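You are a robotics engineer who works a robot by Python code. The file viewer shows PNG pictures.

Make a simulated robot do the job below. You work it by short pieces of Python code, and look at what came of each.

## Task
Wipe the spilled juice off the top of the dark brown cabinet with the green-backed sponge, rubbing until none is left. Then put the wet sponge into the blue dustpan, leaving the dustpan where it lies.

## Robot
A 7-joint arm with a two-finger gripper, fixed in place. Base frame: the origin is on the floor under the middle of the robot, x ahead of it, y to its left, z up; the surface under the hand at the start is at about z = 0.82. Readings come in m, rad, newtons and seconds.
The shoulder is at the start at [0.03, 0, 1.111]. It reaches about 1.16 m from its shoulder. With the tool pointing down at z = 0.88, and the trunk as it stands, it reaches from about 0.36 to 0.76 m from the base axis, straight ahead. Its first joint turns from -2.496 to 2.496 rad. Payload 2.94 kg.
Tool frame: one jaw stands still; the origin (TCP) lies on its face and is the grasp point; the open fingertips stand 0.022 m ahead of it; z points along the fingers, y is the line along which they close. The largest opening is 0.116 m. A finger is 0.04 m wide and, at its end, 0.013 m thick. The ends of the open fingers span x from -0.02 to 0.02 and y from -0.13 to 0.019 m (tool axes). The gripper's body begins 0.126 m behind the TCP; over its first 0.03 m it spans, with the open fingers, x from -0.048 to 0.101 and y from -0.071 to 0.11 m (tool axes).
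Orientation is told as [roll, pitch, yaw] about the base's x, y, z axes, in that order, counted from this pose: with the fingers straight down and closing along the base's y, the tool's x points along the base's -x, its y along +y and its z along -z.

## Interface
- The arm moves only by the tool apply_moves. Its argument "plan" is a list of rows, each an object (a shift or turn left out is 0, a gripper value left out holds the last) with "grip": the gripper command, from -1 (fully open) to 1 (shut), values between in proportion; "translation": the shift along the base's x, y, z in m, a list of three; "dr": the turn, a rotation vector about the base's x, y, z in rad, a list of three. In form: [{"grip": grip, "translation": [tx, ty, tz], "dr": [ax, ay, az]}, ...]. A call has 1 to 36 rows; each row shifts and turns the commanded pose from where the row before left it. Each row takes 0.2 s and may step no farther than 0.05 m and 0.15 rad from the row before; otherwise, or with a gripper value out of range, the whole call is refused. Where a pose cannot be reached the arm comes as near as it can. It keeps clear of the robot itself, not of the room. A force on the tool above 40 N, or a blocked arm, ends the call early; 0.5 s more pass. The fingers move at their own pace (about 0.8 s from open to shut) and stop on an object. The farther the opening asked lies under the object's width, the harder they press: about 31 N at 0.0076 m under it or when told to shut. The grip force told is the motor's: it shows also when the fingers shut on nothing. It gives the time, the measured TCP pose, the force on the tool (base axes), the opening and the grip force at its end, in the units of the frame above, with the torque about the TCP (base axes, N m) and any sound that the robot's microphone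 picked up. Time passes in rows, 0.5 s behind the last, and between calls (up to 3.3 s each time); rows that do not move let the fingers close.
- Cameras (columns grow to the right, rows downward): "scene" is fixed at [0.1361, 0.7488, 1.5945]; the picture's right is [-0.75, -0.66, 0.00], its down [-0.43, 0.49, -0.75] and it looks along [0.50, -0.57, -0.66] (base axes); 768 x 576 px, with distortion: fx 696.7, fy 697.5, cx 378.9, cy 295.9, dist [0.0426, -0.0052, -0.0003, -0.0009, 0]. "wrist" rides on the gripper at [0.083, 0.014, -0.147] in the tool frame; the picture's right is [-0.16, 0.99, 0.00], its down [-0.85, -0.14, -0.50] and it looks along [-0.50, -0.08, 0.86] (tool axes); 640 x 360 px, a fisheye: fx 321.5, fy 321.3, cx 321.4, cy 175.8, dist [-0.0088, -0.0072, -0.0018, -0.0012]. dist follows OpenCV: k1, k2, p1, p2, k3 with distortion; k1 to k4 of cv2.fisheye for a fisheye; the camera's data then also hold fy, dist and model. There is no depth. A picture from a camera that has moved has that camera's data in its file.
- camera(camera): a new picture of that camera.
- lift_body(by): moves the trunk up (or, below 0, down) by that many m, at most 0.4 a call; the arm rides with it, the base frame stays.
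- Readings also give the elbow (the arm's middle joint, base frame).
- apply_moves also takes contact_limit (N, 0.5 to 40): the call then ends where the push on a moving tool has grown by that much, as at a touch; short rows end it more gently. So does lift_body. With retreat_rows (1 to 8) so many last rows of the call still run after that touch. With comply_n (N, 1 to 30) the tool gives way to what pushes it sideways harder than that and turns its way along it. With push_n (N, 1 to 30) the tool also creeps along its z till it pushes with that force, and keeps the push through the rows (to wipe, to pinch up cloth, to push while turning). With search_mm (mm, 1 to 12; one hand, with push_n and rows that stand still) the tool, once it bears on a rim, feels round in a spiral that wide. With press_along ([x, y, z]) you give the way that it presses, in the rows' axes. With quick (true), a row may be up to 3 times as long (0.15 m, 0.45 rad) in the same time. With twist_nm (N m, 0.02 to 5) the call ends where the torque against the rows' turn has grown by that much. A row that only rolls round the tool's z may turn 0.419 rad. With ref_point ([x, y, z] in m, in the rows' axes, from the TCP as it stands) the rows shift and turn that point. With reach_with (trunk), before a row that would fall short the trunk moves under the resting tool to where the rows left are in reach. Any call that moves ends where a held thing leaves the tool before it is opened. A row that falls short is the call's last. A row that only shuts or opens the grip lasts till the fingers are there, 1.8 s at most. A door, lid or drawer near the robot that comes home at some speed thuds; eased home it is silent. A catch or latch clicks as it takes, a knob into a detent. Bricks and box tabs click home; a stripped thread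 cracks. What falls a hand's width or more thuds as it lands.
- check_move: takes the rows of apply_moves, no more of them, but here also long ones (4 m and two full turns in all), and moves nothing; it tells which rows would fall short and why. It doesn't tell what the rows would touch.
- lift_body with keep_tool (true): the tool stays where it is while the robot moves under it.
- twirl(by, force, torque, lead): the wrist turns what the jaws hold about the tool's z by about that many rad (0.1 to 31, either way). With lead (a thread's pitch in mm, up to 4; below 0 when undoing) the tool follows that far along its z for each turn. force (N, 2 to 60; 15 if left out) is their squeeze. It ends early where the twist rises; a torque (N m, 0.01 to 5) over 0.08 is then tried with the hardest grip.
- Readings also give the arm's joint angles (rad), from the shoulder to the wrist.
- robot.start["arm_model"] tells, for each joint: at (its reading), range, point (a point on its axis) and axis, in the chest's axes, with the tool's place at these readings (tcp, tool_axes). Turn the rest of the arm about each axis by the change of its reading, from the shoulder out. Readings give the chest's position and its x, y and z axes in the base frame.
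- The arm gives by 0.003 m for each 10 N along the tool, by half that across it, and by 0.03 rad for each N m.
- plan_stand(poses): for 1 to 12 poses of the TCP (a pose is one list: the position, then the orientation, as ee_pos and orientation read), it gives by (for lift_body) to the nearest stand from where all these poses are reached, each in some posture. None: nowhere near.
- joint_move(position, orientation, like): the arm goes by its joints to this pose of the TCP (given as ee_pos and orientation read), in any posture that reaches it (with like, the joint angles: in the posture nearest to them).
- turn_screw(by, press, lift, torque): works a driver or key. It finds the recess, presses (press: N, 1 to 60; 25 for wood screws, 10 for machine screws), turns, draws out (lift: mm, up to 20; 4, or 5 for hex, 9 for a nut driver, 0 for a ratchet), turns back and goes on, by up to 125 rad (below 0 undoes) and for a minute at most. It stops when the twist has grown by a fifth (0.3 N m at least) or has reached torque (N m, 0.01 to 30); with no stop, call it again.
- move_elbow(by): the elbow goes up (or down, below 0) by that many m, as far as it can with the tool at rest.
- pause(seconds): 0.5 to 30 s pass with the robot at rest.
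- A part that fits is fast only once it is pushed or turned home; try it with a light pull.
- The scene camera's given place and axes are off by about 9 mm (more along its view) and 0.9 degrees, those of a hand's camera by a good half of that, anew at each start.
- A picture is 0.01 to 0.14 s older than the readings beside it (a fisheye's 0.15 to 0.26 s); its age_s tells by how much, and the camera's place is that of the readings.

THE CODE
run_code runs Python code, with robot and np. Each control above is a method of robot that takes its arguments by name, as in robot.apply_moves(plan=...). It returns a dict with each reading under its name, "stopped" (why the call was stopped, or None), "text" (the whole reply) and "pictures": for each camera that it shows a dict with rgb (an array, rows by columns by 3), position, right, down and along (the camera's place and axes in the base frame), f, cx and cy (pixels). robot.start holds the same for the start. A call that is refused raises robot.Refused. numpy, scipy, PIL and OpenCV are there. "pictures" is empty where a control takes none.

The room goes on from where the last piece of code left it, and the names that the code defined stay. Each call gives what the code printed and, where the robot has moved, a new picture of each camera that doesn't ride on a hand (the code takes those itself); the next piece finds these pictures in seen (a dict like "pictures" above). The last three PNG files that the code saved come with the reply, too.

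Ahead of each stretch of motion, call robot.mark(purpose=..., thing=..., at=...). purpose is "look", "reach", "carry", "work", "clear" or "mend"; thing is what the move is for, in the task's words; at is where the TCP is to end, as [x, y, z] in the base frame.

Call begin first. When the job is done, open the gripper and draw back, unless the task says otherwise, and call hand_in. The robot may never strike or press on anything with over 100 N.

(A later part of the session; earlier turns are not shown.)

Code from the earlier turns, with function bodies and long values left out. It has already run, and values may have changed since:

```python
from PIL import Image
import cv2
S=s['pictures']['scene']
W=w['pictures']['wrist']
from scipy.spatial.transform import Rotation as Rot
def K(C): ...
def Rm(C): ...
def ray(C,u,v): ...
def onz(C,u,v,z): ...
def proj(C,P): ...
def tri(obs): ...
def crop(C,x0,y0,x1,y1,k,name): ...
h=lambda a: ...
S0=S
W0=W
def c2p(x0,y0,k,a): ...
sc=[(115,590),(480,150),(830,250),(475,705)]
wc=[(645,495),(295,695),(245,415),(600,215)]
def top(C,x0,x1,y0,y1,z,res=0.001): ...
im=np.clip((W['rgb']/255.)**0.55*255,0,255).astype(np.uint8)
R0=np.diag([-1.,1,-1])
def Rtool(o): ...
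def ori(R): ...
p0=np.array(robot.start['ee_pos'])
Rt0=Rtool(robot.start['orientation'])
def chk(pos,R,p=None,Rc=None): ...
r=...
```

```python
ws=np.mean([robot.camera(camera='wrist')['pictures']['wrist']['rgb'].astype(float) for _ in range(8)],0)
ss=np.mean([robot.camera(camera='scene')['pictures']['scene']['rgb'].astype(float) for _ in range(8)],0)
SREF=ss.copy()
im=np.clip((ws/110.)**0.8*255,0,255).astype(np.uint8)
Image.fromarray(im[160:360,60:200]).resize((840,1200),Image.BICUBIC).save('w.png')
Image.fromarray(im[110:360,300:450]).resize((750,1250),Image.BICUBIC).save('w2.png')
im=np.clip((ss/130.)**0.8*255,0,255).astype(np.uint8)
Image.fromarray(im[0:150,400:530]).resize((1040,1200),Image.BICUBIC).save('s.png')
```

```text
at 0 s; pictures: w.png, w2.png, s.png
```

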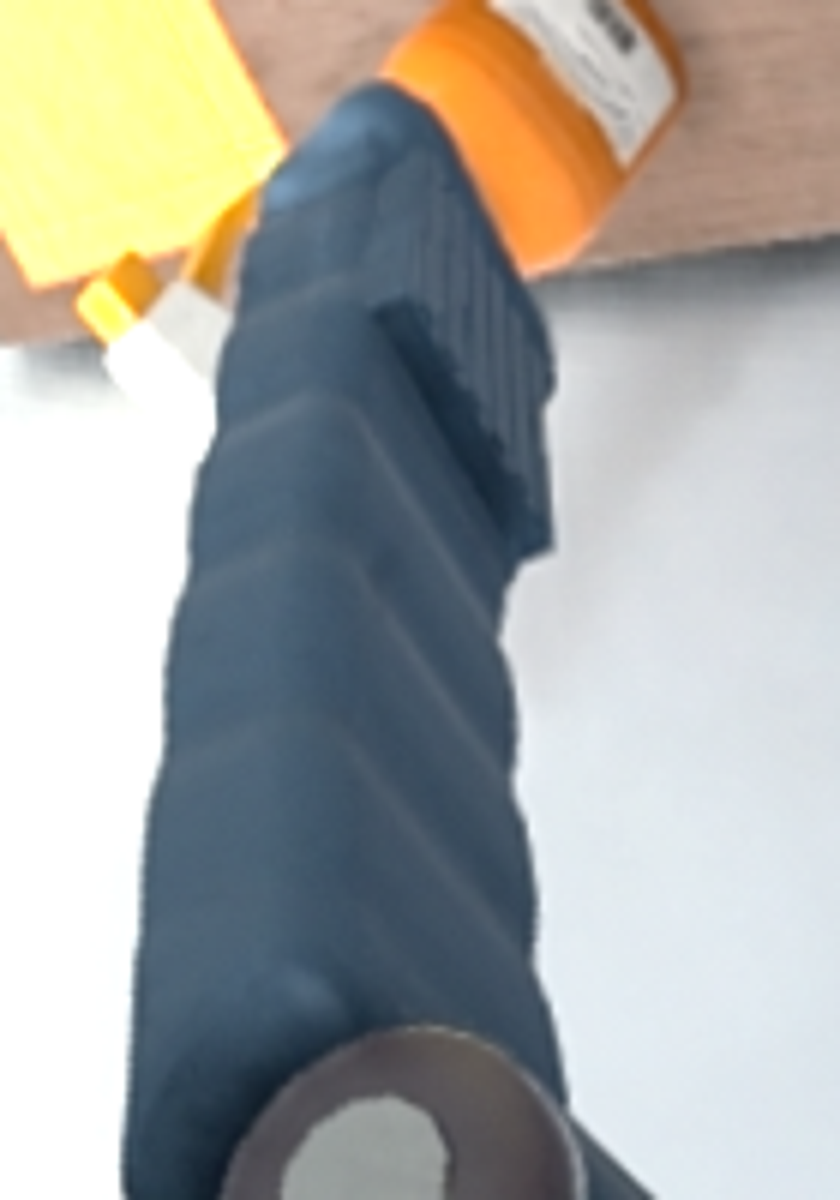

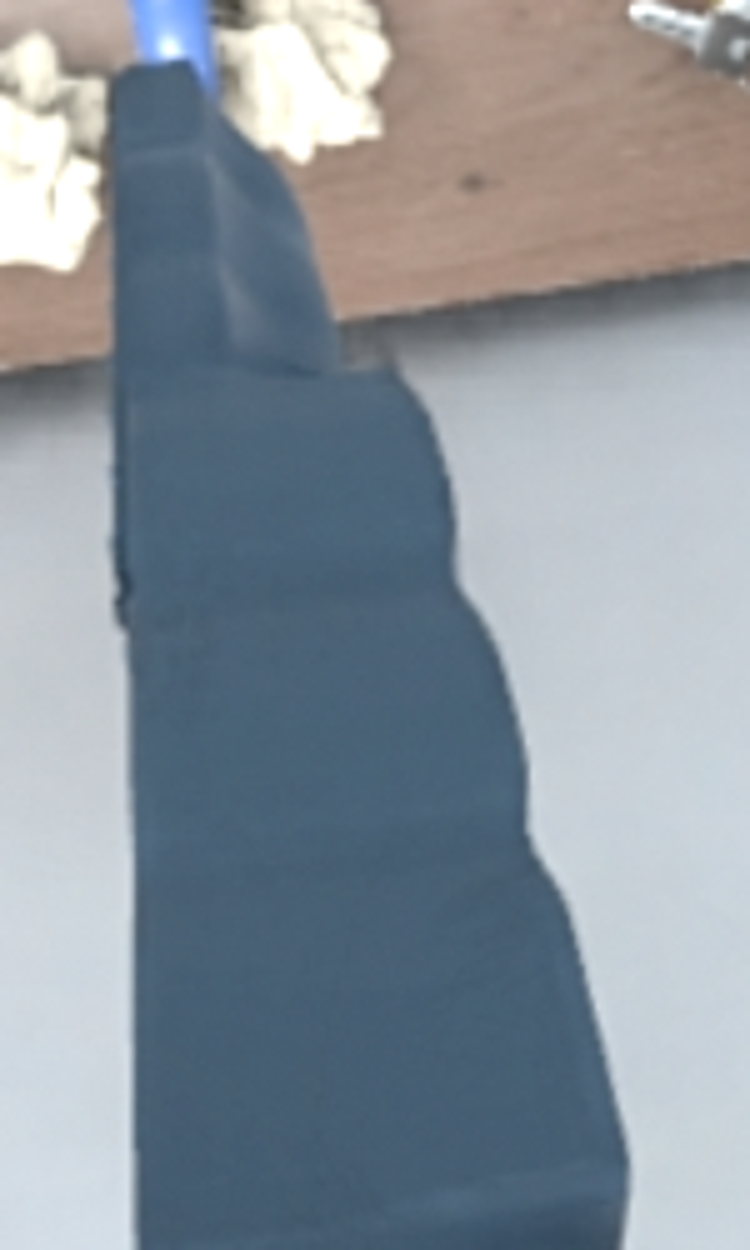

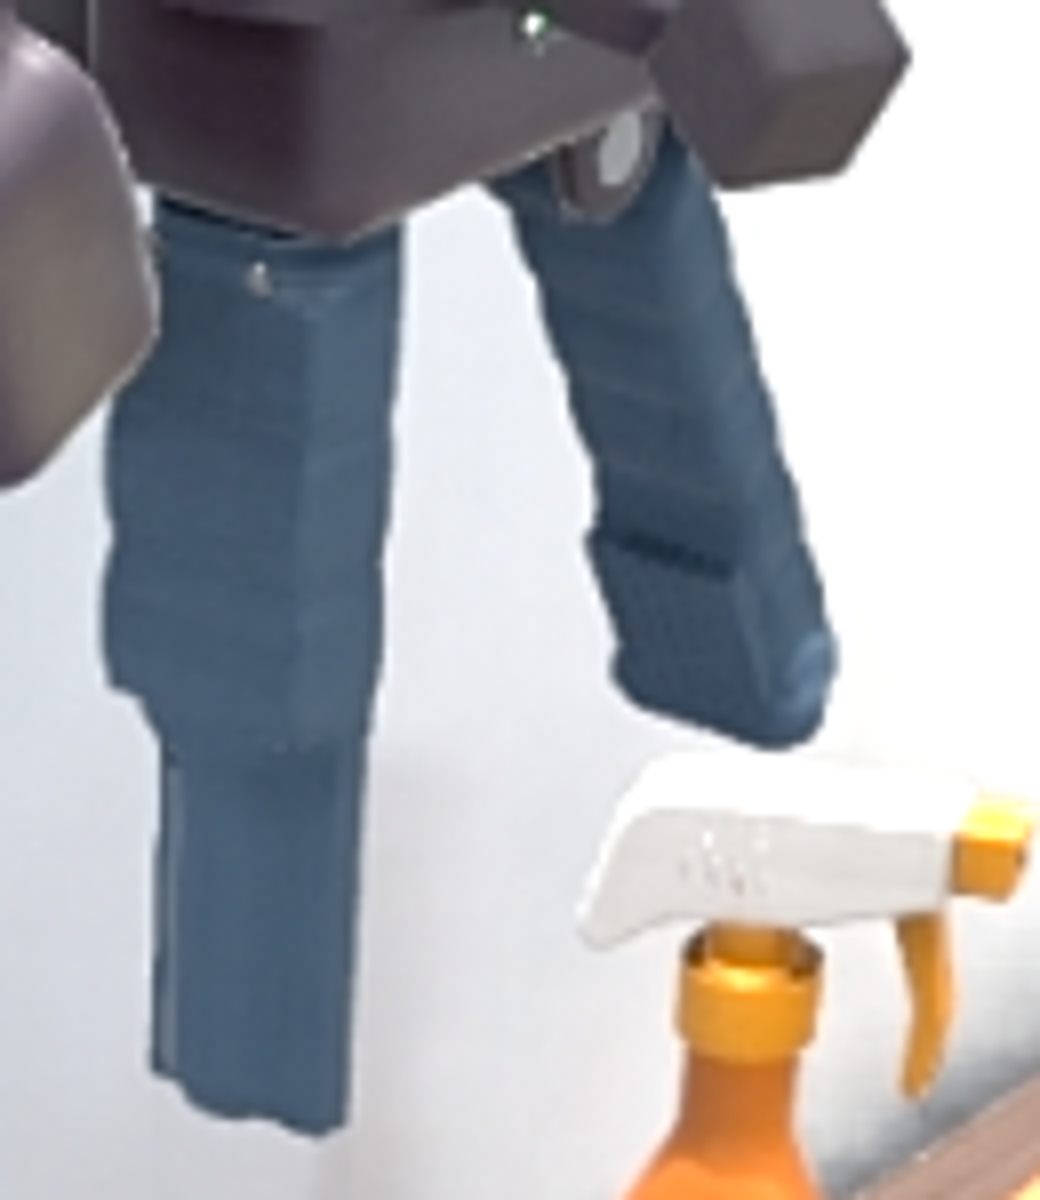

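```python
def ontoolx(C,u,v,x,p=None,R=None):
    p=p0 if p is None else p;R=Rt0 if R is None else R
    o=R.T@(C['position']-p);d=R.T@ray(C,u,v);return o+d*(x-o[0])/d[0]
for n,a,x in [('heel near',(405,300),.02),('toe near',(415,145),.02),('tip',(380,80),.02),('heel far',(550,545),-.02),('toe far',(540,390),-.02),('toe far2',(540,310),-.02),('back',(265,195),.02),('back',(125,1150),.02),('in',(340,400),.02),('in',(340,750),.02),('bolt',(365,1180),.025)]:
    print(n,ontoolx(W,*c2p(60,160,6,a),x))
for n,a,x in [('tip',(115,70),.02),('tip',(195,62),.02),('heel',(120,625),.02),('base',(135,1240),.02),('step',(400,370),.02)]:
    print(n,ontoolx(W,*c2p(300,110,5,a),x))
for n,a,x in [('heel near',(730,580),.02),('toe near',(765,715),.02),('tip',(785,745),.02),('heel far',(590,545),-.02),('toe far',(620,680),-.02),('ftip',(345,1125),.02),('ftip',(320,1137),.02)]:
    print(n,ontoolx(S,*c2p(400,0,8,a),x))
```

```text
heel near [ 0.02   -0.091  -0.0414]
toe near [ 0.02   -0.1072 -0.0138]
tip [ 0.02   -0.1232  0.0033]
heel far [-0.02   -0.106  -0.0252]
toe far [-0.02   -0.1209  0.0017]
toe far2 [-0.02   -0.1296  0.0184]
back [ 0.02   -0.1249 -0.0186]
back [ 0.02   -0.0692 -0.1186]
in [ 0.02   -0.0899 -0.0545]
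in [ 0.02   -0.068  -0.0897]
bolt [ 0.025  -0.0467 -0.1194]
tip [0.02   0.0034 0.0223]
tip [0.02   0.0124 0.021 ]
heel [ 0.02    0.0035 -0.0723]
base [ 0.02    0.0041 -0.1143]
step [ 0.02    0.0245 -0.0479]
heel near [ 0.02   -0.1195 -0.0309]
toe near [ 0.02   -0.1359 -0.0013]
tip [ 0.02   -0.1438  0.007 ]
heel far [-0.02   -0.1364 -0.0206]
toe far [-0.02   -0.1503  0.0089]
ftip [ 0.02   -0.0182  0.03  ]
ftip [ 0.02   -0.0112  0.0294]
at 0 s; pictures: none, as the robot has not moved
```

```python
def RT(yaw,t): return Rot.from_euler('z',np.radians(yaw)).as_matrix()@Rot.from_euler('y',-np.radians(t)).as_matrix()@R0
def pose(p,R): return [float(v) for v in list(p)+list(ori(R))]
for t in [40,42,44,46,48,50]:
    pk=[pose([.795,.545,.854],RT(21.4,t)),pose([.785,.54,.90],RT(21.4,t))]
    wp=[pose([x,y,.854],RT(21.4,t)) for x in (.47,.56) for y in (.42,.57)]
    dp=[pose([.565,.122,z],RT(0,t)) for z in (.858,.95)]
    print(t,[robot.plan_stand(poses=q)['text'] for q in (pk,wp,dp,pk+wp+dp)],chk(pk[0][:3],RT(21.4,t))['text'][:230])
```

```text
40 ['by: None', 'by: 0.0', 'by: 0.0', 'by: None'] would fall short: row 1 (row 1: joint 2 at its end (1 is at the shoulder); short by 0.065 m and 0.087 rad; no clear posture reaches the last pose from here; it does with the tool turned by [0.192, -0.122, 0.122] rad about the base
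42 ['by: None', 'by: 0.0', 'by: 0.0', 'by: None'] would fall short: row 1 (row 1: joint 2 at its end (1 is at the shoulder); short by 0.053 m and 0.07 rad; no clear posture reaches the last pose from here; it does with the tool turned by [0.192, -0.122, 0.122] rad about the base 
44 ['by: None', 'by: 0.0', 'by: 0.0', 'by: None'] would fall short: row 1 (row 1: joint 2 at its end (1 is at the shoulder); short by 0.042 m and 0.07 rad; no clear posture reaches the last pose from here; it does with the tool turned by [0.192, -0.122, 0.122] rad about the base 
46 ['by: -0.2', 'by: 0.0', 'by: 0.0', 'by: -0.2'] would fall short: row 1 (row 1: joint 2 at its end (1 is at the shoulder); short by 0.032 m and 0.052 rad; the last pose is in reach with the trunk moved by -0.1 m; with reach_with the robot looks for a place from which the rows a
48 ['by: -0.1', 'by: 0.0', 'by: 0.1', 'by: None'] would fall short: row 1 (row 1: joint 2 at its end (1 is at the shoulder); short by 0.024 m and 0.035 rad; the last pose is in reach with the trunk moved by -0.1 m; with reach_with the robot looks for a place from which the rows a
50 ['by: -0.1', 'by: 0.0', 'by: 0.1', 'by: None'] would fall short: row 1 (row 1: joint 2 at its end (1 is at the shoulder); short by 0.017 m and 0.017 rad; the last pose is in reach with the trunk moved by -0.05 m; with reach_with the robot looks for a place from which the rows
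at 0 s; pictures: scene
```

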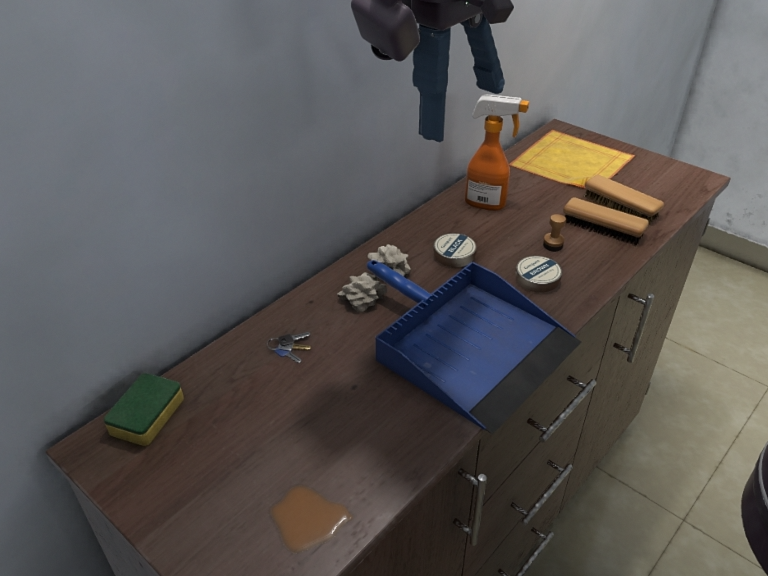

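```python
from scipy.optimize import least_squares
AM=robot.start['arm_model'];q0=np.array(AM['at']);rng=np.array(AM['range']);PT=np.array(AM['point']);AX=np.array(AM['axis']);G=np.linalg.norm(AX,axis=1)
ch0=np.array(robot.start['chest position']);chR=np.array(robot.start['chest axes']).T
def fk(q,dz=0):
    R=np.eye(3);t=np.zeros(3);pts=[]
    for i in range(7):
        pts.append(R@PT[i]+t)
        Ri=Rot.from_rotvec(AX[i]*(q[i]-q0[i])).as_matrix()
        t=t+R@(PT[i]-Ri@PT[i]);R=R@Ri
    c=ch0+[0,0,dz]
    return c+chR@(R@np.array(AM['tcp'])+t),chR@R@np.array(AM['tool_axes']).T,c+np.array(pts)@chR.T
def ik(p,R,dz=0,qi=None):
    qi=q0 if qi is None else qi
    def f(q):
        a,b,_=fk(q,dz);return np.r_[a-p,.3*Rot.from_matrix(b@R.T).as_rotvec(),1e-3*(q-qi)*G]
    r=least_squares(f,np.clip(qi,rng[:,0]+1e-4,rng[:,1]-1e-4),bounds=(rng[:,0],rng[:,1]));return r.x,np.linalg.norm(r.fun[:6])
print(fk(q0)[0],p0)
for x in (.72,.74,.76,.78): print(x,ik(np.array([x,0,.88]),R0))
for dz in (0,-.1,-.15,-.2):
  for t in (44,47,50):
    for n,p,y in [('pick',[.795,.545,.854],21.4),('wipe',[.47,.42,.854],21.4),('pan',[.565,.122,.86],0)]:
        q,e=ik(np.array(p),RT(y,t),dz);print(dz,t,n,q,round(e,4),fk(q,dz)[2][[3,5]].ravel())
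```

```text
[0.6458 0.0762 1.1687] [0.6477 0.077  1.1673]
0.72 (array([ 0.0714,  0.5609, -0.0358, -0.061 , -0.008 ,  0.5585, -0.0015]), np.float64(0.012923668424257328))
0.74 (array([ 0.0712,  0.5595, -0.0357, -0.0611, -0.0076,  0.5496, -0.0015]), np.float64(0.027726034455725364))
0.76 (array([ 0.0711,  0.5583, -0.0356, -0.0611, -0.0072,  0.5405, -0.0015]), np.float64(0.04260081262033627))
0.78 (array([ 0.0711,  0.5572, -0.0356, -0.0612, -0.0069,  0.5313, -0.0014]), np.float64(0.05755110724490983))
0 44 pick [-0.6007  0.6045 -0.049  -0.0597 -0.2741  0.2474  0.4027] 0.112 [0.3572 0.2709 1.161  0.5413 0.3939 1.0688]
0 44 wipe [-0.4309  0.5052 -0.2697  0.3249  0.8609 -0.1695 -0.3206] 0.0 [0.3478 0.3078 1.2738 0.2999 0.3533 1.0432]
0 44 pan [ 0.3428  0.4879 -0.4938  0.3568  0.7271 -0.1848 -0.0957] 0.0 [0.4275 0.1032 1.284  0.3823 0.1219 1.0492]
0 47 pick [-0.6056  0.6088 -0.0497 -0.0597 -0.3069  0.233   0.4292] 0.1088 [0.3539 0.2716 1.1563 0.5381 0.3929 1.062 ]
0 47 wipe [-0.4117  0.5147 -0.2894  0.3219  0.8512 -0.1938 -0.3006] 0.0 [0.3439 0.3069 1.2634 0.291  0.3498 1.0334]
0 47 pan [ 0.3574  0.5018 -0.4975  0.3559  0.7223 -0.2145 -0.108 ] 0.0 [0.4262 0.0995 1.2721 0.3727 0.1219 1.0394]
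0 50 pick [-0.611   0.6133 -0.0502 -0.0598 -0.3428  0.2186  0.459 ] 0.1063 [0.3505 0.2723 1.1514 0.535  0.3915 1.0552]
0 50 wipe [-0.3951  0.5253 -0.3046  0.318   0.8408 -0.2181 -0.2889] 0.0 [0.3406 0.3052 1.2521 0.2825 0.3464 1.0231]
0 50 pan [ 0.3672  0.5173 -0.4947  0.3545  0.7086 -0.2447 -0.1226] 0.0 [0.4258 0.0953 1.2592 0.3636 0.1219 1.0291]
-0.1 44 pick [-0.6034  0.561  -0.0521 -0.0592 -0.2631  0.2913  0.3858] 0.0807 [0.3697 0.2828 1.1102 0.5602 0.414  1.0469]
-0.1 44 wipe [-0.3138  0.3804 -0.4678  0.3677  1.063  -0.0933 -0.1899] 0.0 [0.2902 0.3187 1.2803 0.2999 0.3533 1.0432]
-0.1 44 pan [ 0.2064  0.3432 -0.6283  0.4041  0.571  -0.0986  0.5243] 0.0 [0.3514 0.1994 1.2741 0.3823 0.122  1.0492]
-0.1 47 pick [-0.6085  0.5655 -0.0534 -0.0589 -0.2961  0.2758  0.4115] 0.076 [0.3666 0.2842 1.1051 0.5572 0.414  1.0392]
-0.1 47 wipe [-0.293   0.3849 -0.4986  0.3655  1.0742 -0.1146 -0.1607] 0.0 [0.2833 0.3187 1.2711 0.291  0.3498 1.0334]
-0.1 47 pan [ 0.2169  0.354  -0.6283  0.4095  0.6463 -0.1297  0.4451] 0.0 [0.3551 0.1957 1.267  0.3727 0.122  1.0394]
-0.1 50 pick [-0.6138  0.5702 -0.0547 -0.0587 -0.3333  0.26    0.4415] 0.0719 [0.3632 0.2856 1.0996 0.5541 0.4137 1.0312]
-0.1 50 wipe [-0.2741  0.3916 -0.5233  0.3631  1.0866 -0.138  -0.1446] 0.0 [0.2787 0.3178 1.2612 0.2825 0.3464 1.0231]
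-0.1 50 pan [ 0.2283  0.3667 -0.6283  0.4133  0.7043 -0.1614  0.3827] 0.0 [0.359  0.1916 1.2586 0.3636 0.122  1.0291]
-0.15 44 pick [-0.604   0.5378 -0.0531 -0.0591 -0.2535  0.315   0.373 ] 0.0698 [0.3746 0.2872 1.0872 0.5674 0.4218 1.0398]
-0.15 44 wipe [-0.2972  0.3023 -0.5517  0.3775  1.1145 -0.025  -0.0708] 0.0 [0.2393 0.3211 1.273  0.2999 0.3533 1.0432]
-0.15 44 pan [ 0.0611  0.3203 -0.5341  0.4427  0.3625 -0.1114  0.6701] 0.0 [0.3504 0.2224 1.2647 0.3823 0.122  1.0492]
-0.15 47 pick [-0.609   0.5422 -0.0546 -0.0588 -0.2852  0.2993  0.397 ] 0.0644 [0.3717 0.2889 1.0821 0.5646 0.4223 1.032 ]
-0.15 47 wipe [-0.2845  0.3016 -0.5865  0.3763  1.1289 -0.0422 -0.0255] 0.0 [0.2286 0.322  1.2633 0.291  0.3498 1.0334]
-0.15 47 pan [ 0.0992  0.3123 -0.6098  0.4384  0.4444 -0.1157  0.7144] 0.0 [0.3291 0.2294 1.2493 0.3727 0.122  1.0394]
-0.15 50 pick [-0.6143  0.5469 -0.0562 -0.0584 -0.3212  0.2833  0.4252] 0.0596 [0.3686 0.2906 1.0765 0.5617 0.4226 1.0238]
-0.15 50 wipe [-0.2752  0.3043 -0.6126  0.3761  1.1488 -0.0633 -0.0007] 0.0 [0.2214 0.3224 1.2538 0.2825 0.3464 1.0231]
-0.15 50 pan [ 0.1169  0.3167 -0.6283  0.4409  0.5394 -0.1371  0.651 ] 0.0 [0.3272 0.2279 1.2411 0.3636 0.122  1.0291]
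-0.2 44 pick [-0.6039  0.514  -0.0539 -0.0591 -0.2424  0.3389  0.3587] 0.0623 [0.3783 0.2902 1.0653 0.5725 0.4274 1.0345]
-0.2 44 wipe [-0.3115  0.2226 -0.6283  0.3665  0.939   0.0591  0.2834] 0.0001 [0.1782 0.3218 1.2475 0.2999 0.3532 1.0432]
-0.2 44 pan [-0.0549  0.2968 -0.3919  0.4737  0.2463 -0.123   0.593 ] 0.0 [0.3633 0.2157 1.2691 0.3823 0.122  1.0492]
-0.2 47 pick [-0.6089  0.5182 -0.0555 -0.0587 -0.2724  0.3234  0.3804] 0.0562 [0.3757 0.2921 1.0603 0.5701 0.4285 1.0268]
-0.2 47 wipe [-0.3252  0.231  -0.6283  0.3776  0.9838  0.0266  0.2429] 0.0 [0.1768 0.3248 1.2428 0.291  0.3498 1.0334]
-0.2 47 pan [-0.0238  0.2954 -0.4661  0.4741  0.3025 -0.1366  0.6669] 0.0 [0.346  0.23   1.2519 0.3727 0.122  1.0394]
-0.2 50 pick [-0.6141  0.5228 -0.0573 -0.0583 -0.3062  0.3073  0.406 ] 0.0507 [0.3729 0.2941 1.0548 0.5675 0.4294 1.0186]
-0.2 50 wipe [-0.3382  0.2409 -0.6283  0.3866  1.0121 -0.0057  0.2212] 0.0 [0.176  0.3279 1.2372 0.2825 0.3464 1.0231]
-0.2 50 pan [ 0.0069  0.2916 -0.5406  0.4725  0.3707 -0.1447  0.7305] 0.0 [0.3263 0.2411 1.2339 0.3636 0.122  1.0291]
at 0 s; pictures: none, as the robot has not moved
```

```python
def chkpath(wps,p,R):
    rows=[]
    for q,Rq in wps:
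        rows.append(dict(translation=list(np.array(q)-p),dr=list(Rot.from_matrix(Rq@R.T).as_rotvec())));p=np.array(q);R=Rq
    return robot.check_move(plan=rows)['text']
for dz in (0,.05,.1,.15,.2):
  for t in (44,46,48,50,54):
    o=np.array([0,0,dz])
    wps=[(o+[.70,.50,.96],RT(21.4,t-10)),(o+[.785,.54,.90],RT(21.4,t)),(o+[.797,.547,.852],RT(21.4,t)),(o+[.76,.53,.90],RT(21.4,t)),(o+[.56,.57,.852],RT(21.4,t)),(o+[.47,.42,.852],RT(21.4,t)),(o+[.53,.33,.95],RT(10,t)),(o+[.565,.122,.95],RT(0,t)),(o+[.565,.122,.858],RT(0,t))]
    print(dz,t,chkpath(wps,p0,Rt0)[:150])
```

```text
0 44 would fall short: row 2, 3, 9 (row 2: joint 2 at its end (1 is at the shoulder); short by 0.006 m and 0.0 rad; another posture of the arm reaches the 
0 46 would fall short: row 3, 9 (row 3: joint 2 at its end (1 is at the shoulder); short by 0.043 m and 0.0 rad; another posture of the arm reaches the las
0 48 would fall short: row 3, 6, 7, 8, 9 (row 3: joint 2 at its end (1 is at the shoulder); short by 0.034 m and 0.0 rad; another posture of the arm reache
0 50 would fall short: row 3, 8, 9 (row 3: joint 2 at its end (1 is at the shoulder); short by 0.026 m and 0.0 rad; another posture of the arm reaches the 
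0 54 would fall short: row 3, 6, 7, 8, 9 (row 3: joint 2 at its end (1 is at the shoulder); short by 0.014 m and 0.0 rad; another posture of the arm reache
0.05 44 would fall short: row 3 (row 3: joint 2 at its end (1 is at the shoulder); short by 0.037 m and 0.0 rad; another posture of the arm reaches the last p
0.05 46 would fall short: row 3, 8 (row 3: joint 2 at its end (1 is at the shoulder); short by 0.023 m and 0.0 rad; another posture of the arm reaches the las
0.05 48 would fall short: row 3, 8, 9 (row 3: joint 2 at its end (1 is at the shoulder); short by 0.012 m and 0.0 rad; another posture of the arm reaches the 
0.05 50 would fall short: row 8, 9 (row 8: joint 4, 7 at its end (1 is at the shoulder); short by 0.074 m and 0.052 rad; another posture of the arm reaches th
0.05 54 would fall short: row 6, 7, 8, 9 (row 6: joint 3, 7 at its end (1 is at the shoulder); short by 0.078 m and 0.017 rad; another posture of the arm reac
0.1 44 would fall short: row 3 (row 3: the arm can't take that pose from this posture; short by 0.025 m and 0.0 rad; another posture of the arm reaches the l
0.1 46 would fall short: row 3, 9 (row 3: the arm can't take that pose from this posture; short by 0.008 m and 0.0 rad; another posture of the arm reaches th
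0.1 48 would fall short: row 6, 7, 8, 9 (row 6: joint 3, 7 at its end (1 is at the shoulder); short by 0.069 m and 0.017 rad; the last pose is in reach with 
0.1 50 would fall short: row 6, 7, 8, 9 (row 6: joint 3, 7 at its end (1 is at the shoulder); short by 0.076 m and 0.0 rad; the last pose is in reach with th
0.1 54 would fall short: row 6, 7, 8, 9 (row 6: joint 3, 7 at its end (1 is at the shoulder); short by 0.088 m and 0.0 rad; the last pose is in reach with th
0.15 44 would fall short: row 3 (row 3: the arm can't take that pose from this posture; short by 0.019 m and 0.0 rad; another posture of the arm reaches the l
0.15 46 would fall short: row 9 (row 9: joint 4 at its end (1 is at the shoulder); short by 0.022 m and 0.017 rad; the last pose is in reach with the trunk mo
0.15 48 would fall short: row 9 (row 9: joint 4, 7 at its end (1 is at the shoulder); short by 0.094 m and 0.017 rad; the last pose is in reach with the trunk
0.15 50 would fall short: row 8, 9 (row 8: joint 4, 7 at its end (1 is at the shoulder); short by 0.054 m and 0.035 rad; the last pose is in reach with the tr
0.15 54 would fall short: row 8, 9 (row 8: joint 4, 7 at its end (1 is at the shoulder); short by 0.102 m and 0.087 rad; the last pose is in reach with the tr
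0.2 44 would fall short: row 3 (row 3: the arm can't take that pose from this posture; short by 0.025 m and 0.0 rad; another posture of the arm reaches the l
0.2 46 every row is in reach
0.2 48 would fall short: row 9 (row 9: joint 4, 7 at its end (1 is at the shoulder); short by 0.042 m and 0.017 rad; the last pose is in reach with the trunk
0.2 50 would fall short: row 9 (row 9: joint 4 at its end (1 is at the shoulder); short by 0.092 m and 0.0 rad; the last pose is in reach with the trunk move
0.2 54 would fall short: row 8, 9 (row 8: joint 4, 7 at its end (1 is at the shoulder); short by 0.065 m and 0.052 rad; the last pose is in reach with the tr
at 0 s; pictures: scene
```

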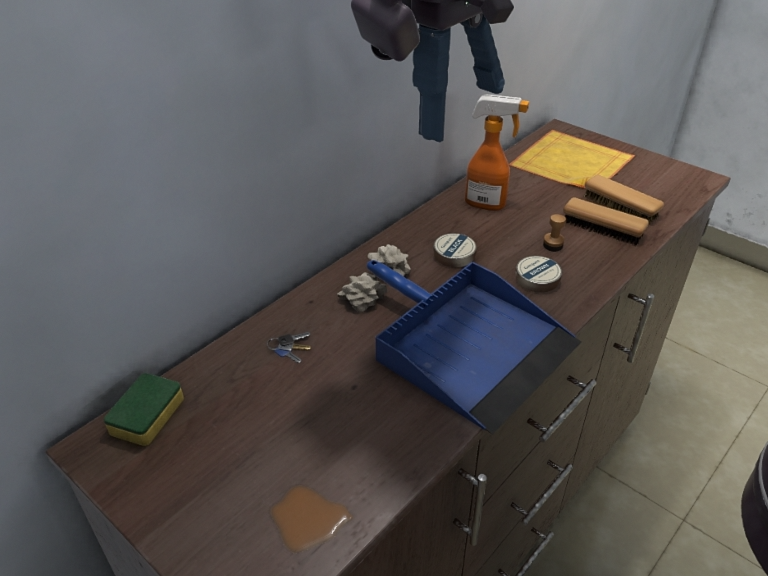

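```python
t=47
for dz in (.15,):
  o=np.array([0,0,dz])
  for yw in (0,10,21.4,40):
    for yp in (-45,-30,-15,15,30):
      wps=[(o+[.70,.50,.96],RT(21.4,t-10)),(o+[.785,.54,.90],RT(21.4,t)),(o+[.797,.547,.852],RT(21.4,t)),(o+[.76,.53,.90],RT(21.4,t)),(o+[.56,.57,.852],RT(yw,t)),(o+[.49,.44,.852],RT(yw,t)),(o+[.53,.36,.93],RT(yw,t)),(o+[.565,.15,.93],RT(yp,t)),(o+[.565,.122,.858],RT(yp,t))]
      print(dz,yw,yp,chkpath(wps,p0,Rt0)[:130])
```

```text
0.15 0 -45 every row is in reach
0.15 0 -30 every row is in reach
0.15 0 -15 every row is in reach
0.15 0 15 would fall short: row 8, 9 (row 8: joint 4 at its end (1 is at the shoulder); short by 0.04 m and 0.052 rad; the last pose is in r
0.15 0 30 every row is in reach
0.15 10 -45 every row is in reach
0.15 10 -30 every row is in reach
0.15 10 -15 every row is in reach
0.15 10 15 would fall short: row 8, 9 (row 8: joint 4 at its end (1 is at the shoulder); short by 0.011 m and 0.017 rad; the last pose is in 
0.15 10 30 every row is in reach
0.15 21.4 -45 every row is in reach
0.15 21.4 -30 every row is in reach
0.15 21.4 -15 every row is in reach
0.15 21.4 15 would fall short: row 8, 9 (row 8: joint 4 at its end (1 is at the shoulder); short by 0.033 m and 0.017 rad; the last pose is in 
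0.15 21.4 30 every row is in reach
0.15 40 -45 every row is in reach
0.15 40 -30 every row is in reach
0.15 40 -15 every row is in reach
0.15 40 15 would fall short: row 8, 9 (row 8: joint 4 at its end (1 is at the shoulder); short by 0.033 m and 0.07 rad; the last pose is in r
0.15 40 30 every row is in reach
at 0 s; pictures: scene
```

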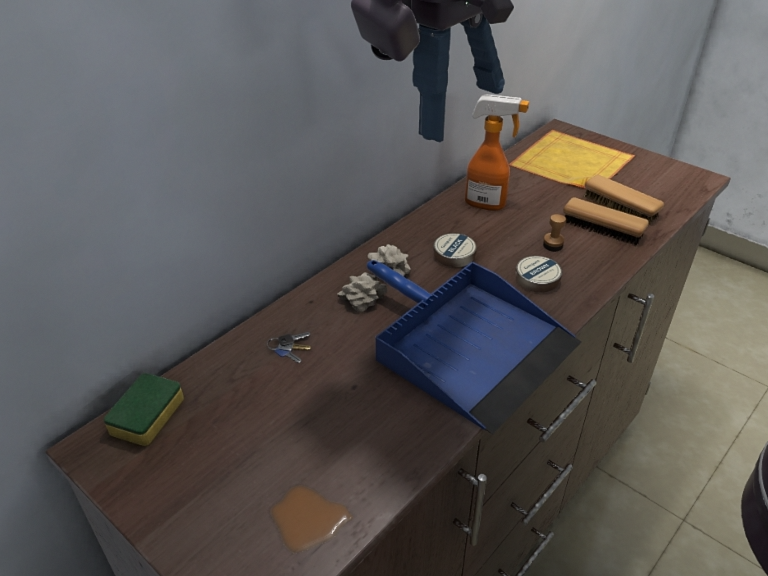

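```python
robot.mark(purpose='reach',thing='green-backed sponge',at=[.792,.543,.855])
r=robot.lift_body(by=-0.15);print(r['text'])
W1=robot.camera(camera='wrist')['pictures']['wrist']
cur=dict(p=np.array(r['ee_pos']),R=Rtool(r['orientation']))
def rows_to(p1,R1,n=None,p=None,R=None,step=.035,ang=.1,ease=True):
    p=cur['p'] if p is None else p;R=cur['R'] if R is None else R
    d=np.array(p1)-p;w=Rot.from_matrix(R1@R.T).as_rotvec()
    if n is None:n=max(1,int(np.ceil(max(np.linalg.norm(d)/step,np.linalg.norm(w)/ang))))+(2 if ease else 0)
    k=np.ones(n)
    if ease and n>=5:k[0]=k[-1]=.35;k[1]=k[-2]=.75
    k/=k.sum()
    return [dict(translation=[float(v) for v in d*a],dr=[float(v) for v in w*a]) for a in k]
def run(rows,**kw):
    r=robot.apply_moves(plan=rows,**kw);print(r['text'])
    cur['p']=np.array(r['ee_pos']);cur['R']=Rtool(r['orientation']);return r
rows=rows_to([.70,.505,.97],RT(21.4,40))
c=robot.check_move(plan=rows)['text'];print(c)
if c.startswith('every'):
    r=run(rows)
    W2=robot.camera(camera='wrist')['pictures']['wrist'];Image.fromarray(W2['rgb']).resize((1280,720),Image.LANCZOS).save('w.png')
```

```text
time: 2.4
ee_pos: [0.6476, 0.0773, 1.018]
orientation: [0.001, 0.003, -0.001]
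force: [0.0, 0.1, 0.2]
moment: [0.0, -0.02, -0.01]
finger_gap: 0.116
finger_force: 0.0
joint angles: [0.168, 0.283, -0.194, 0.162, 0.251, 0.536, 0.138]
elbow: [0.4239, 0.044, 1.3702]
trunk travel left (down, up): [-0.139, 0.351]
chest position: [0.0018, 0.0009, 1.0433]
chest axes: [[1.0, 0.0, -0.0022], [0.0, 1.0, -0.0002], [0.0022, 0.0002, 1.0]]
every row is in reach
time: 6.3
ee_pos: [0.6999, 0.5045, 0.9698]
orientation: [-0.003, -0.701, 0.375]
force: [-0.6, -1.0, 0.3]
moment: [0.02, -0.04, 0.05]
finger_gap: 0.116
finger_force: 0.1
joint angles: [-0.12, 0.368, -0.424, 0.112, -0.077, 0.284, 0.679]
elbow: [0.3636, 0.2685, 1.2521]
joints allow a turn about the tool's z of: [2.269, -3.665]
trunk travel left (down, up): [-0.139, 0.351]
chest position: [0.0017, 0.0025, 1.0448]
chest axes: [[1.0, 0.0, -0.002], [0.0, 1.0, -0.0016], [0.002, 0.0016, 1.0]]
at 6 s; pictures: scene, w.png
```

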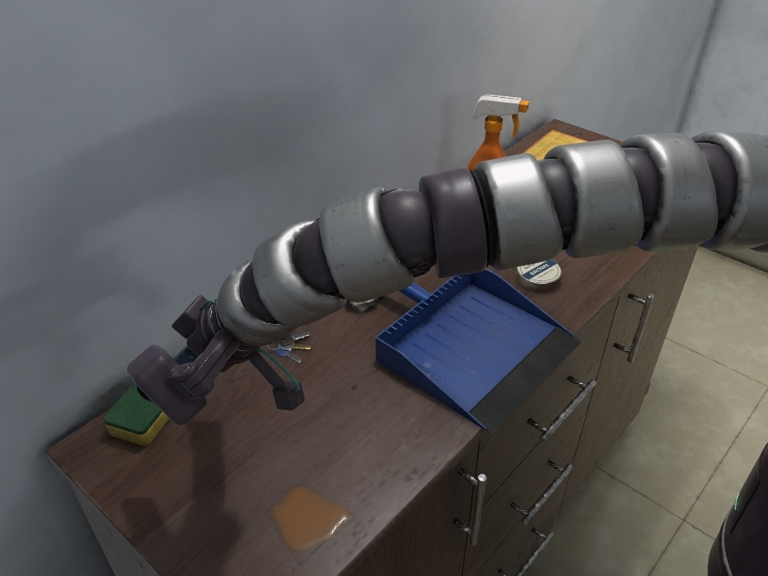

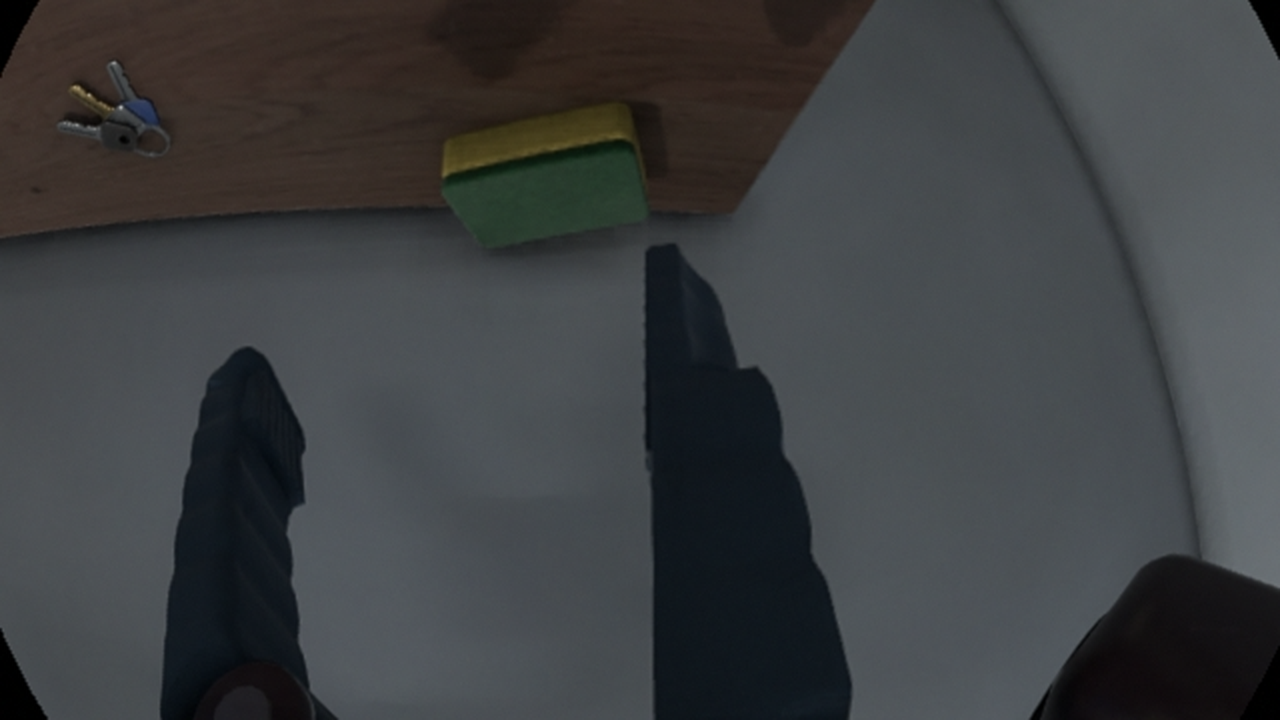

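```python
def avg(cam,n=6):
    ps=[robot.camera(camera=cam)['pictures'][cam] for _ in range(n)]
    C=dict(ps[-1]);C['f32']=np.mean([p['rgb'].astype(np.float32) for p in ps],0);C['rgb']=np.clip(C['f32']+.5,0,255).astype(np.uint8);return C
W2=avg('wrist')
def br(a,g=.6): return np.clip((a/255.)**g*255*1.15,0,255).astype(np.uint8)
Image.fromarray(br(W2['rgb'][0:150,0:460])).resize((1840,600),Image.BICUBIC).save('w2.png')
Image.fromarray(br(W1['rgb'][0:200])).resize((1920,600),Image.BICUBIC).save('w1.png')
Image.fromarray(br(np.vstack([np.hstack([top(C,.6,.9,.1,.66,.82,.0007) for C in cs]) for cs in ((S0,W0),(W1,W2))]))).save('t.png')
```

```text
at 6 s; pictures: w2.png, w1.png, t.png
```

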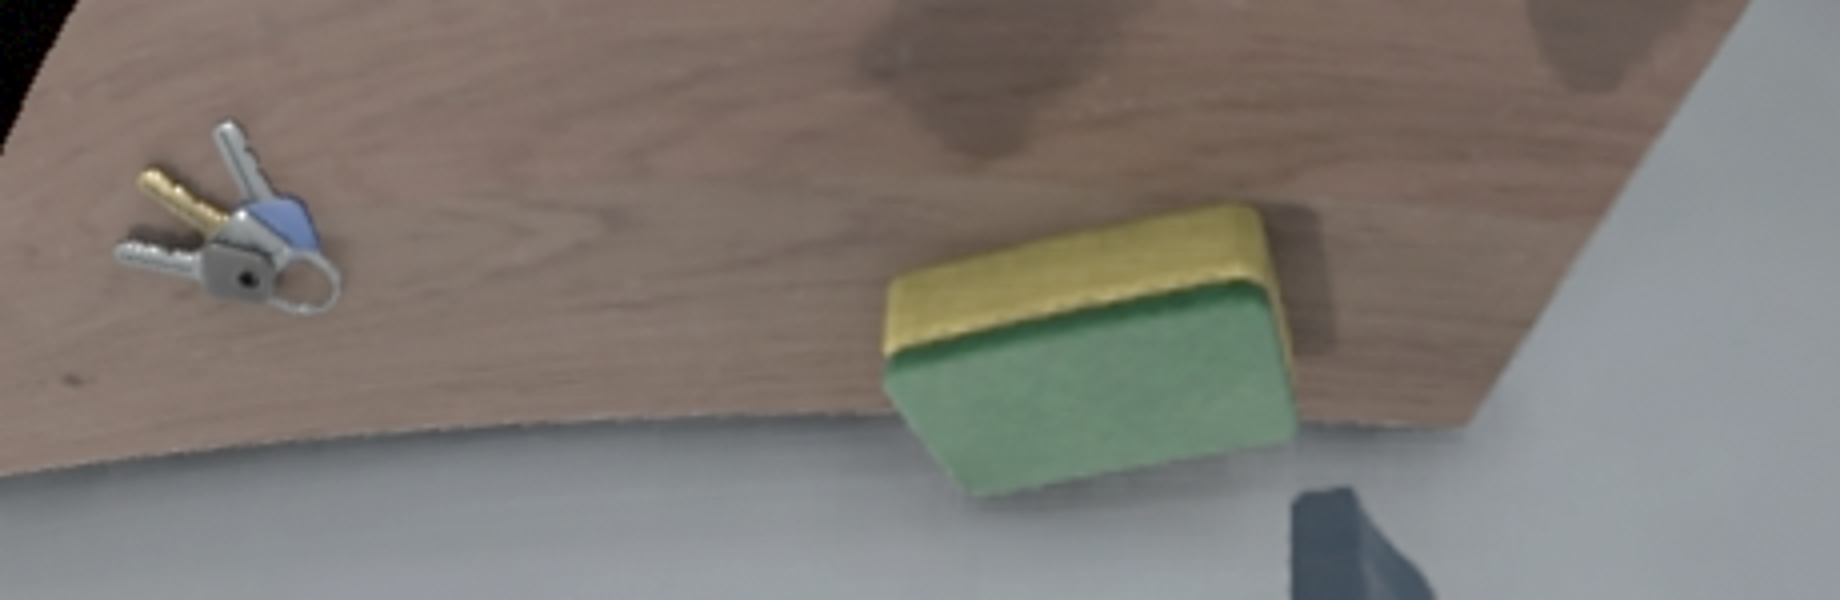

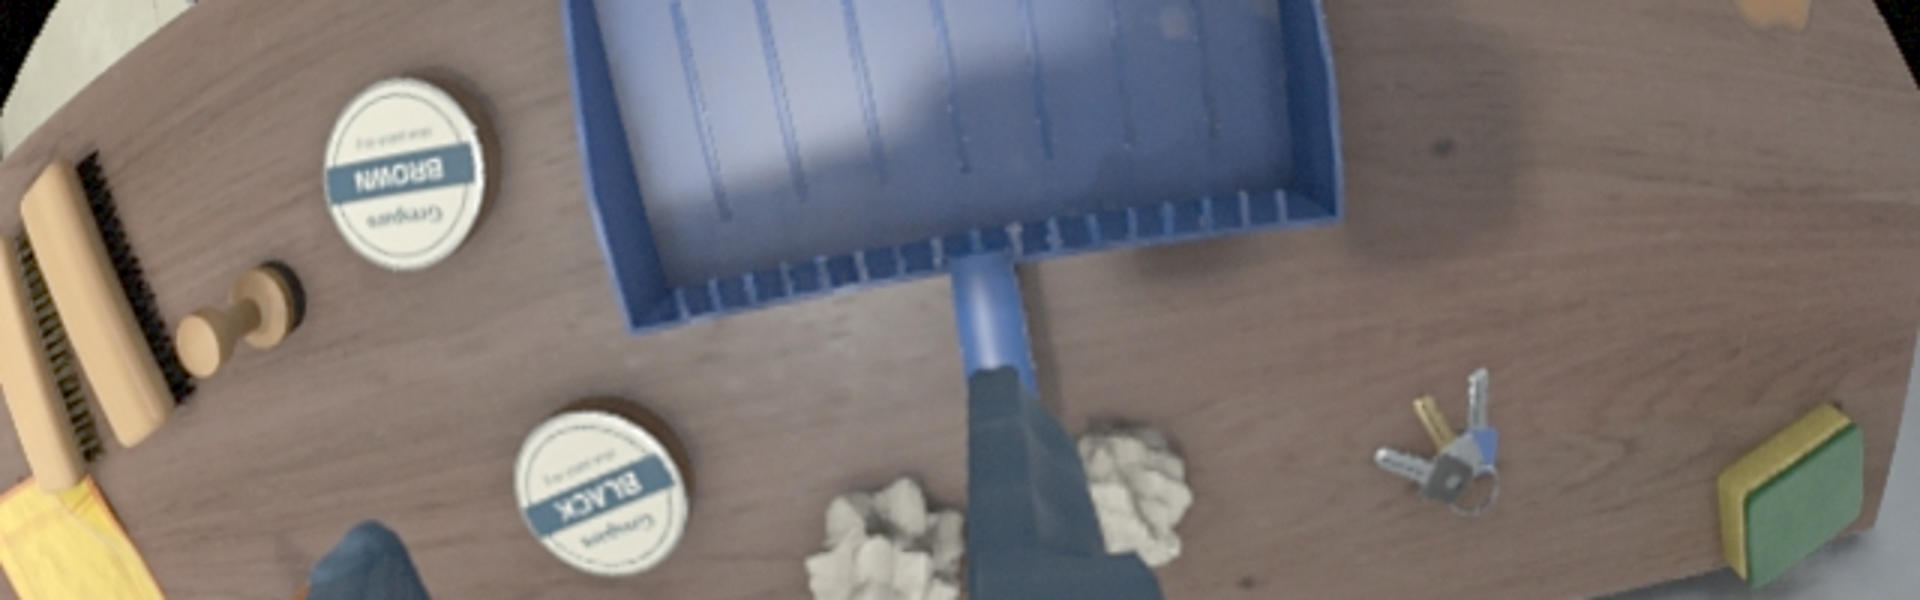

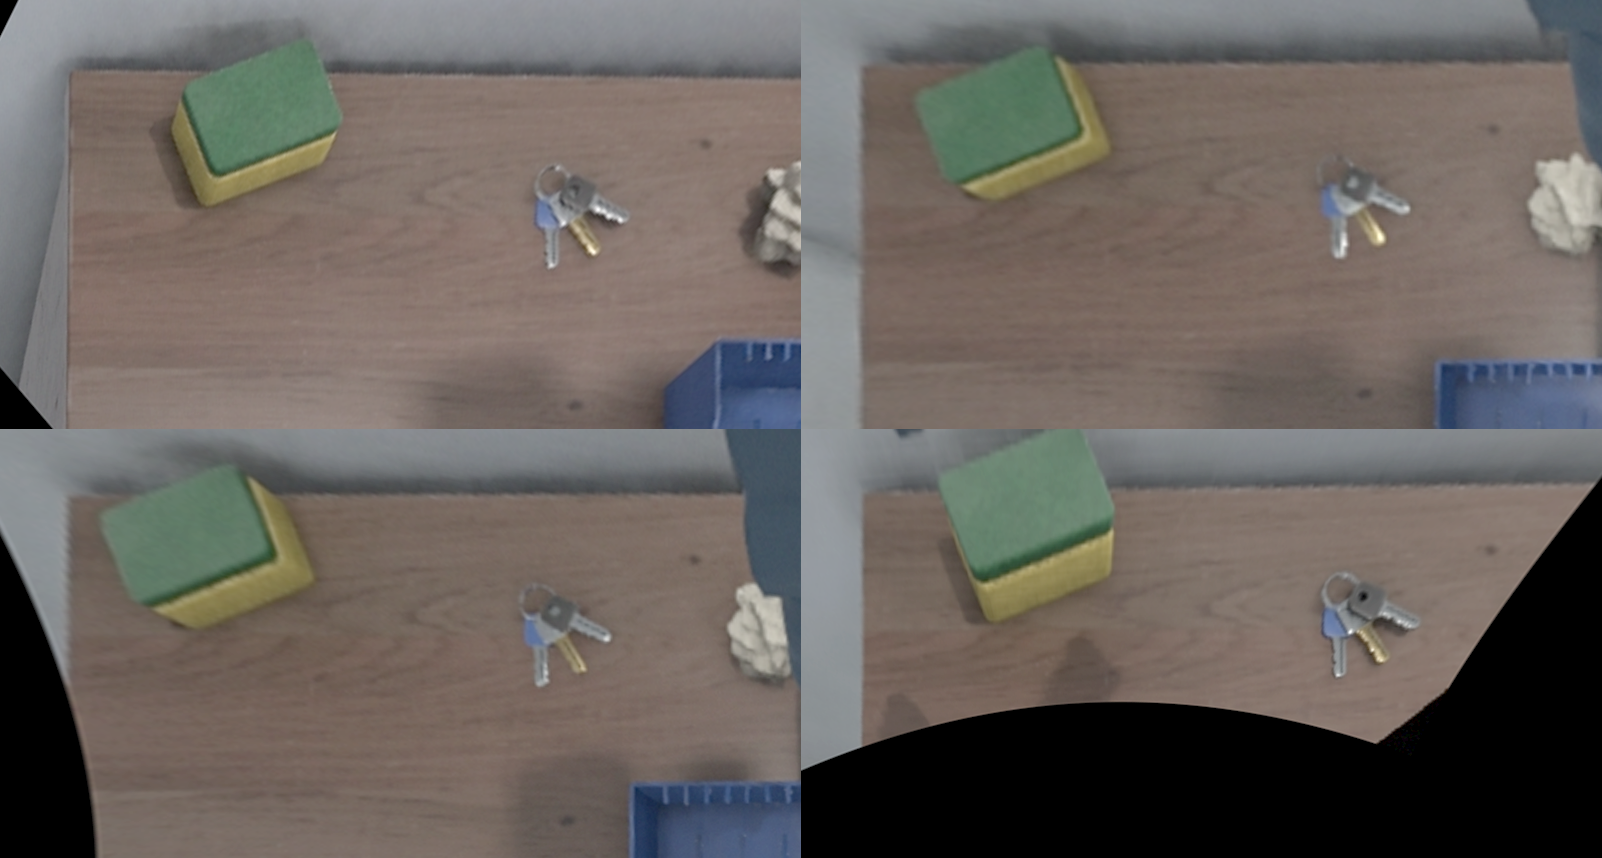

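```python
cams={'S':S0,'0':W0,'1':W1,'2':W2}
off={'S':(0,0),'0':(801,0),'1':(0,429),'2':(801,429)}
def t2p(k,a): return proj(cams[k],np.array([.9-(a[1]-off[k][1])*.0007,.66-(a[0]-off[k][0])*.0007,.82]))[0]
F={'knot2':{'S':(705,144),'0':(1493,129),'1':(694,559),'2':(1490,549)},
'knot':{'S':(575,405),'0':(1364,393),'1':(568,821)},
'corner':{'S':(70,71),'0':(861,65),'1':(68,495),'2':(864,491)},
'k1':{'S':(552,266),'0':(1340,256),'1':(542,684),'2':(1339,675)},
'k2':{'S':(595,253),'0':(1381,243),'1':(582,670),'2':(1385,660)},
'k3':{'S':(628,218),'0':(1408,209),'1':(609,637),'2':(1418,625)},
'kh':{'S':(575,191),'0':(1353,182),'1':(555,610),'2':(1363,596)}}
obs={n:{k:t2p(k,a) for k,a in d.items()} for n,d in F.items()}
for n,a,b,c in [('pc',(753,675),(820,100),(1343,220)),('pc2',(946,524),(487,153),(632,333)),('black',(910,492),(460,242),(600,494)),('brown',(1078,540),(366,79),(403,174))]:
    obs[n]={'S':np.array(c2p(0,0,2,a)),'0':np.array(c2p(0,0,2,b)),'1':np.array(c2p(0,0,3,c))}
obs['fc']={'S':np.array(c2p(0,0,2,(1108,238))),'0':np.array(c2p(0,0,2,(120,434)))}
obs['fc2']={'S':np.array(c2p(0,0,2,(1461,358))),'0':np.array(c2p(0,0,2,(1,152)))}
plane=['knot','knot2','corner','fc','fc2']
def adj(C,x):
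    R=Rm(C);D=dict(C);D['position']=C['position']+R@x[:3];R=R@Rot.from_rotvec(x[3:6]).as_matrix();D['right'],D['down'],D['along']=R.T;return D
names=list(obs)
def res(x):
    o=[x[:3]/.006,x[3:6]/.01,x[6:9]/.003,x[9:12]/.006,[(x[12]-.82)/.004]]
    for i,n in enumerate(names):
        P=x[13+3*i:16+3*i]
        for k,uv in obs[n].items(): o.append((proj(adj(cams[k],x[:6] if k=='S' else x[6:12]),P)[0]-uv)/.6)
        if n in plane:o.append([(P[2]-x[12])/.0005])
    return np.concatenate(o)
x0=np.r_[np.zeros(12),.82,np.concatenate([tri([(cams[k],*uv) for k,uv in obs[n].items()])[0] for n in names])]
sol=least_squares(res,x0,x_scale=.01);X=sol.x;print(X[:13],np.sqrt(np.mean(sol.fun**2)),np.sqrt(np.diag(np.linalg.inv(sol.jac.T@sol.jac)))[:13])
for i,n in enumerate(names):print(n,X[13+3*i:16+3*i])
aS=lambda C:adj(C,X[:6]);aW=lambda C:adj(C,X[6:12])
w2c=[(1300,438),(968,498),(880,372),(1268,292)]
for a,b,c in zip(sc,wc,w2c): print(tri([(aS(S0),*c2p(90,355,9,a)),(aW(W0),*c2p(510,85,10,b)),(aW(W2),*c2p(0,0,4,c))]))
for n,a,x in [('tip',(115,70),.02),('tip',(195,62),.02),('heel',(120,625),.02)]: print(n,ontoolx(aW(W0),*c2p(300,110,5,a),x))
```

```text
[-0.0062  0.0055  0.0068  0.0071 -0.0068 -0.0014 -0.0012 -0.0002 -0.0036
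 -0.0065 -0.0068  0.0065  0.8184] 0.5758601191472166 [0.0034 0.0041 0.0024 0.0034 0.0035 0.0028 0.0026 0.0018 0.0014 0.0022
 0.0021 0.0027 0.0022]
knot2 [0.814  0.1714 0.8185]
knot [0.6283 0.2627 0.8185]
corner [0.8624 0.6157 0.8184]
k1 [0.7251 0.2796 0.8197]
k2 [0.7333 0.25   0.822 ]
k3 [0.7551 0.2297 0.8248]
kh [0.7741 0.2673 0.8254]
pc [0.6411 0.2001 0.8673]
pc2 [ 0.6389 -0.0395  0.87  ]
black [ 0.7101 -0.0893  0.8398]
brown [ 0.5612 -0.1284  0.8396]
fc [ 0.855  -0.6762  0.8184]
fc2 [ 0.4399 -0.6762  0.8183]
(array([0.8211, 0.5479, 0.8527]), [0.0018, 0.0026, 0.0009])
(array([0.857 , 0.461 , 0.8506]), [0.0008, 0.0005, 0.0009])
(array([0.7958, 0.4384, 0.8516]), [0.0013, 0.0002, 0.0014])
(array([0.7618, 0.5254, 0.8519]), [0.0008, 0.0011, 0.0009])
tip [0.02   0.0011 0.022 ]
tip [0.02   0.0103 0.0204]
heel [ 0.02    0.0015 -0.0737]
at 6 s; pictures: none, as the robot has not moved
```

```python
ya=np.radians(21.4);U=np.array([np.cos(ya),np.sin(ya),0]);V=np.array([-np.sin(ya),np.cos(ya),0]);Z=np.array([0,0,1.])
SPC=np.array([.809,.4932,.8517])
PG=np.array([.7915,.5367,.853])+.006*V+.009*U;RG=RT(21.4,47)
pre=PG-.03*U+.036*Z
c=chkpath([(pre,RG),(PG,RG),(PG+.003*U-.003*Z,RG)],cur['p'],cur['R']);print(PG,c)
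if c.startswith('every'):
    robot.mark(purpose='reach',thing='green-backed sponge',at=[float(v) for v in PG])
    r=run(rows_to(pre,RG,n=6))
    W3=avg('wrist')
    def show(C,pts,name,k=2):
        im=cv2.resize(br(C['rgb']),None,fx=k,fy=k,interpolation=cv2.INTER_CUBIC)
        for uv in proj(C,np.array(pts)): cv2.circle(im,tuple(int(round(v)) for v in (uv+.5)*k-.5),3,(255,0,0),-1)
        Image.fromarray(im).save(name)
    cs=[SPC+a*.032*U+b*.047*V-c*Z for a in(-1,1) for b in(-1,1) for c in(0,.033)]
    show(aW(W3),cs,'w.png')
```

```text
[0.7977 0.5456 0.853 ] every row is in reach
time: 8.0
ee_pos: [0.7681, 0.5333, 0.8907]
orientation: [-0.005, -0.819, 0.377]
force: [0.2, 0.3, 0.4]
moment: [0.01, 0.03, -0.01]
finger_gap: 0.116
finger_force: 0.1
joint angles: [-0.234, 0.501, -0.333, 0.044, -0.506, 0.26, 0.782]
elbow: [0.4091, 0.2866, 1.1462]
joints allow a turn about the tool's z of: [2.443, -3.665]
trunk travel left (down, up): [-0.139, 0.351]
chest position: [0.0019, 0.0026, 1.0448]
chest axes: [[1.0, 0.0, -0.0022], [0.0, 1.0, -0.0017], [0.0022, 0.0017, 1.0]]
at 8 s; pictures: scene, w.png
```

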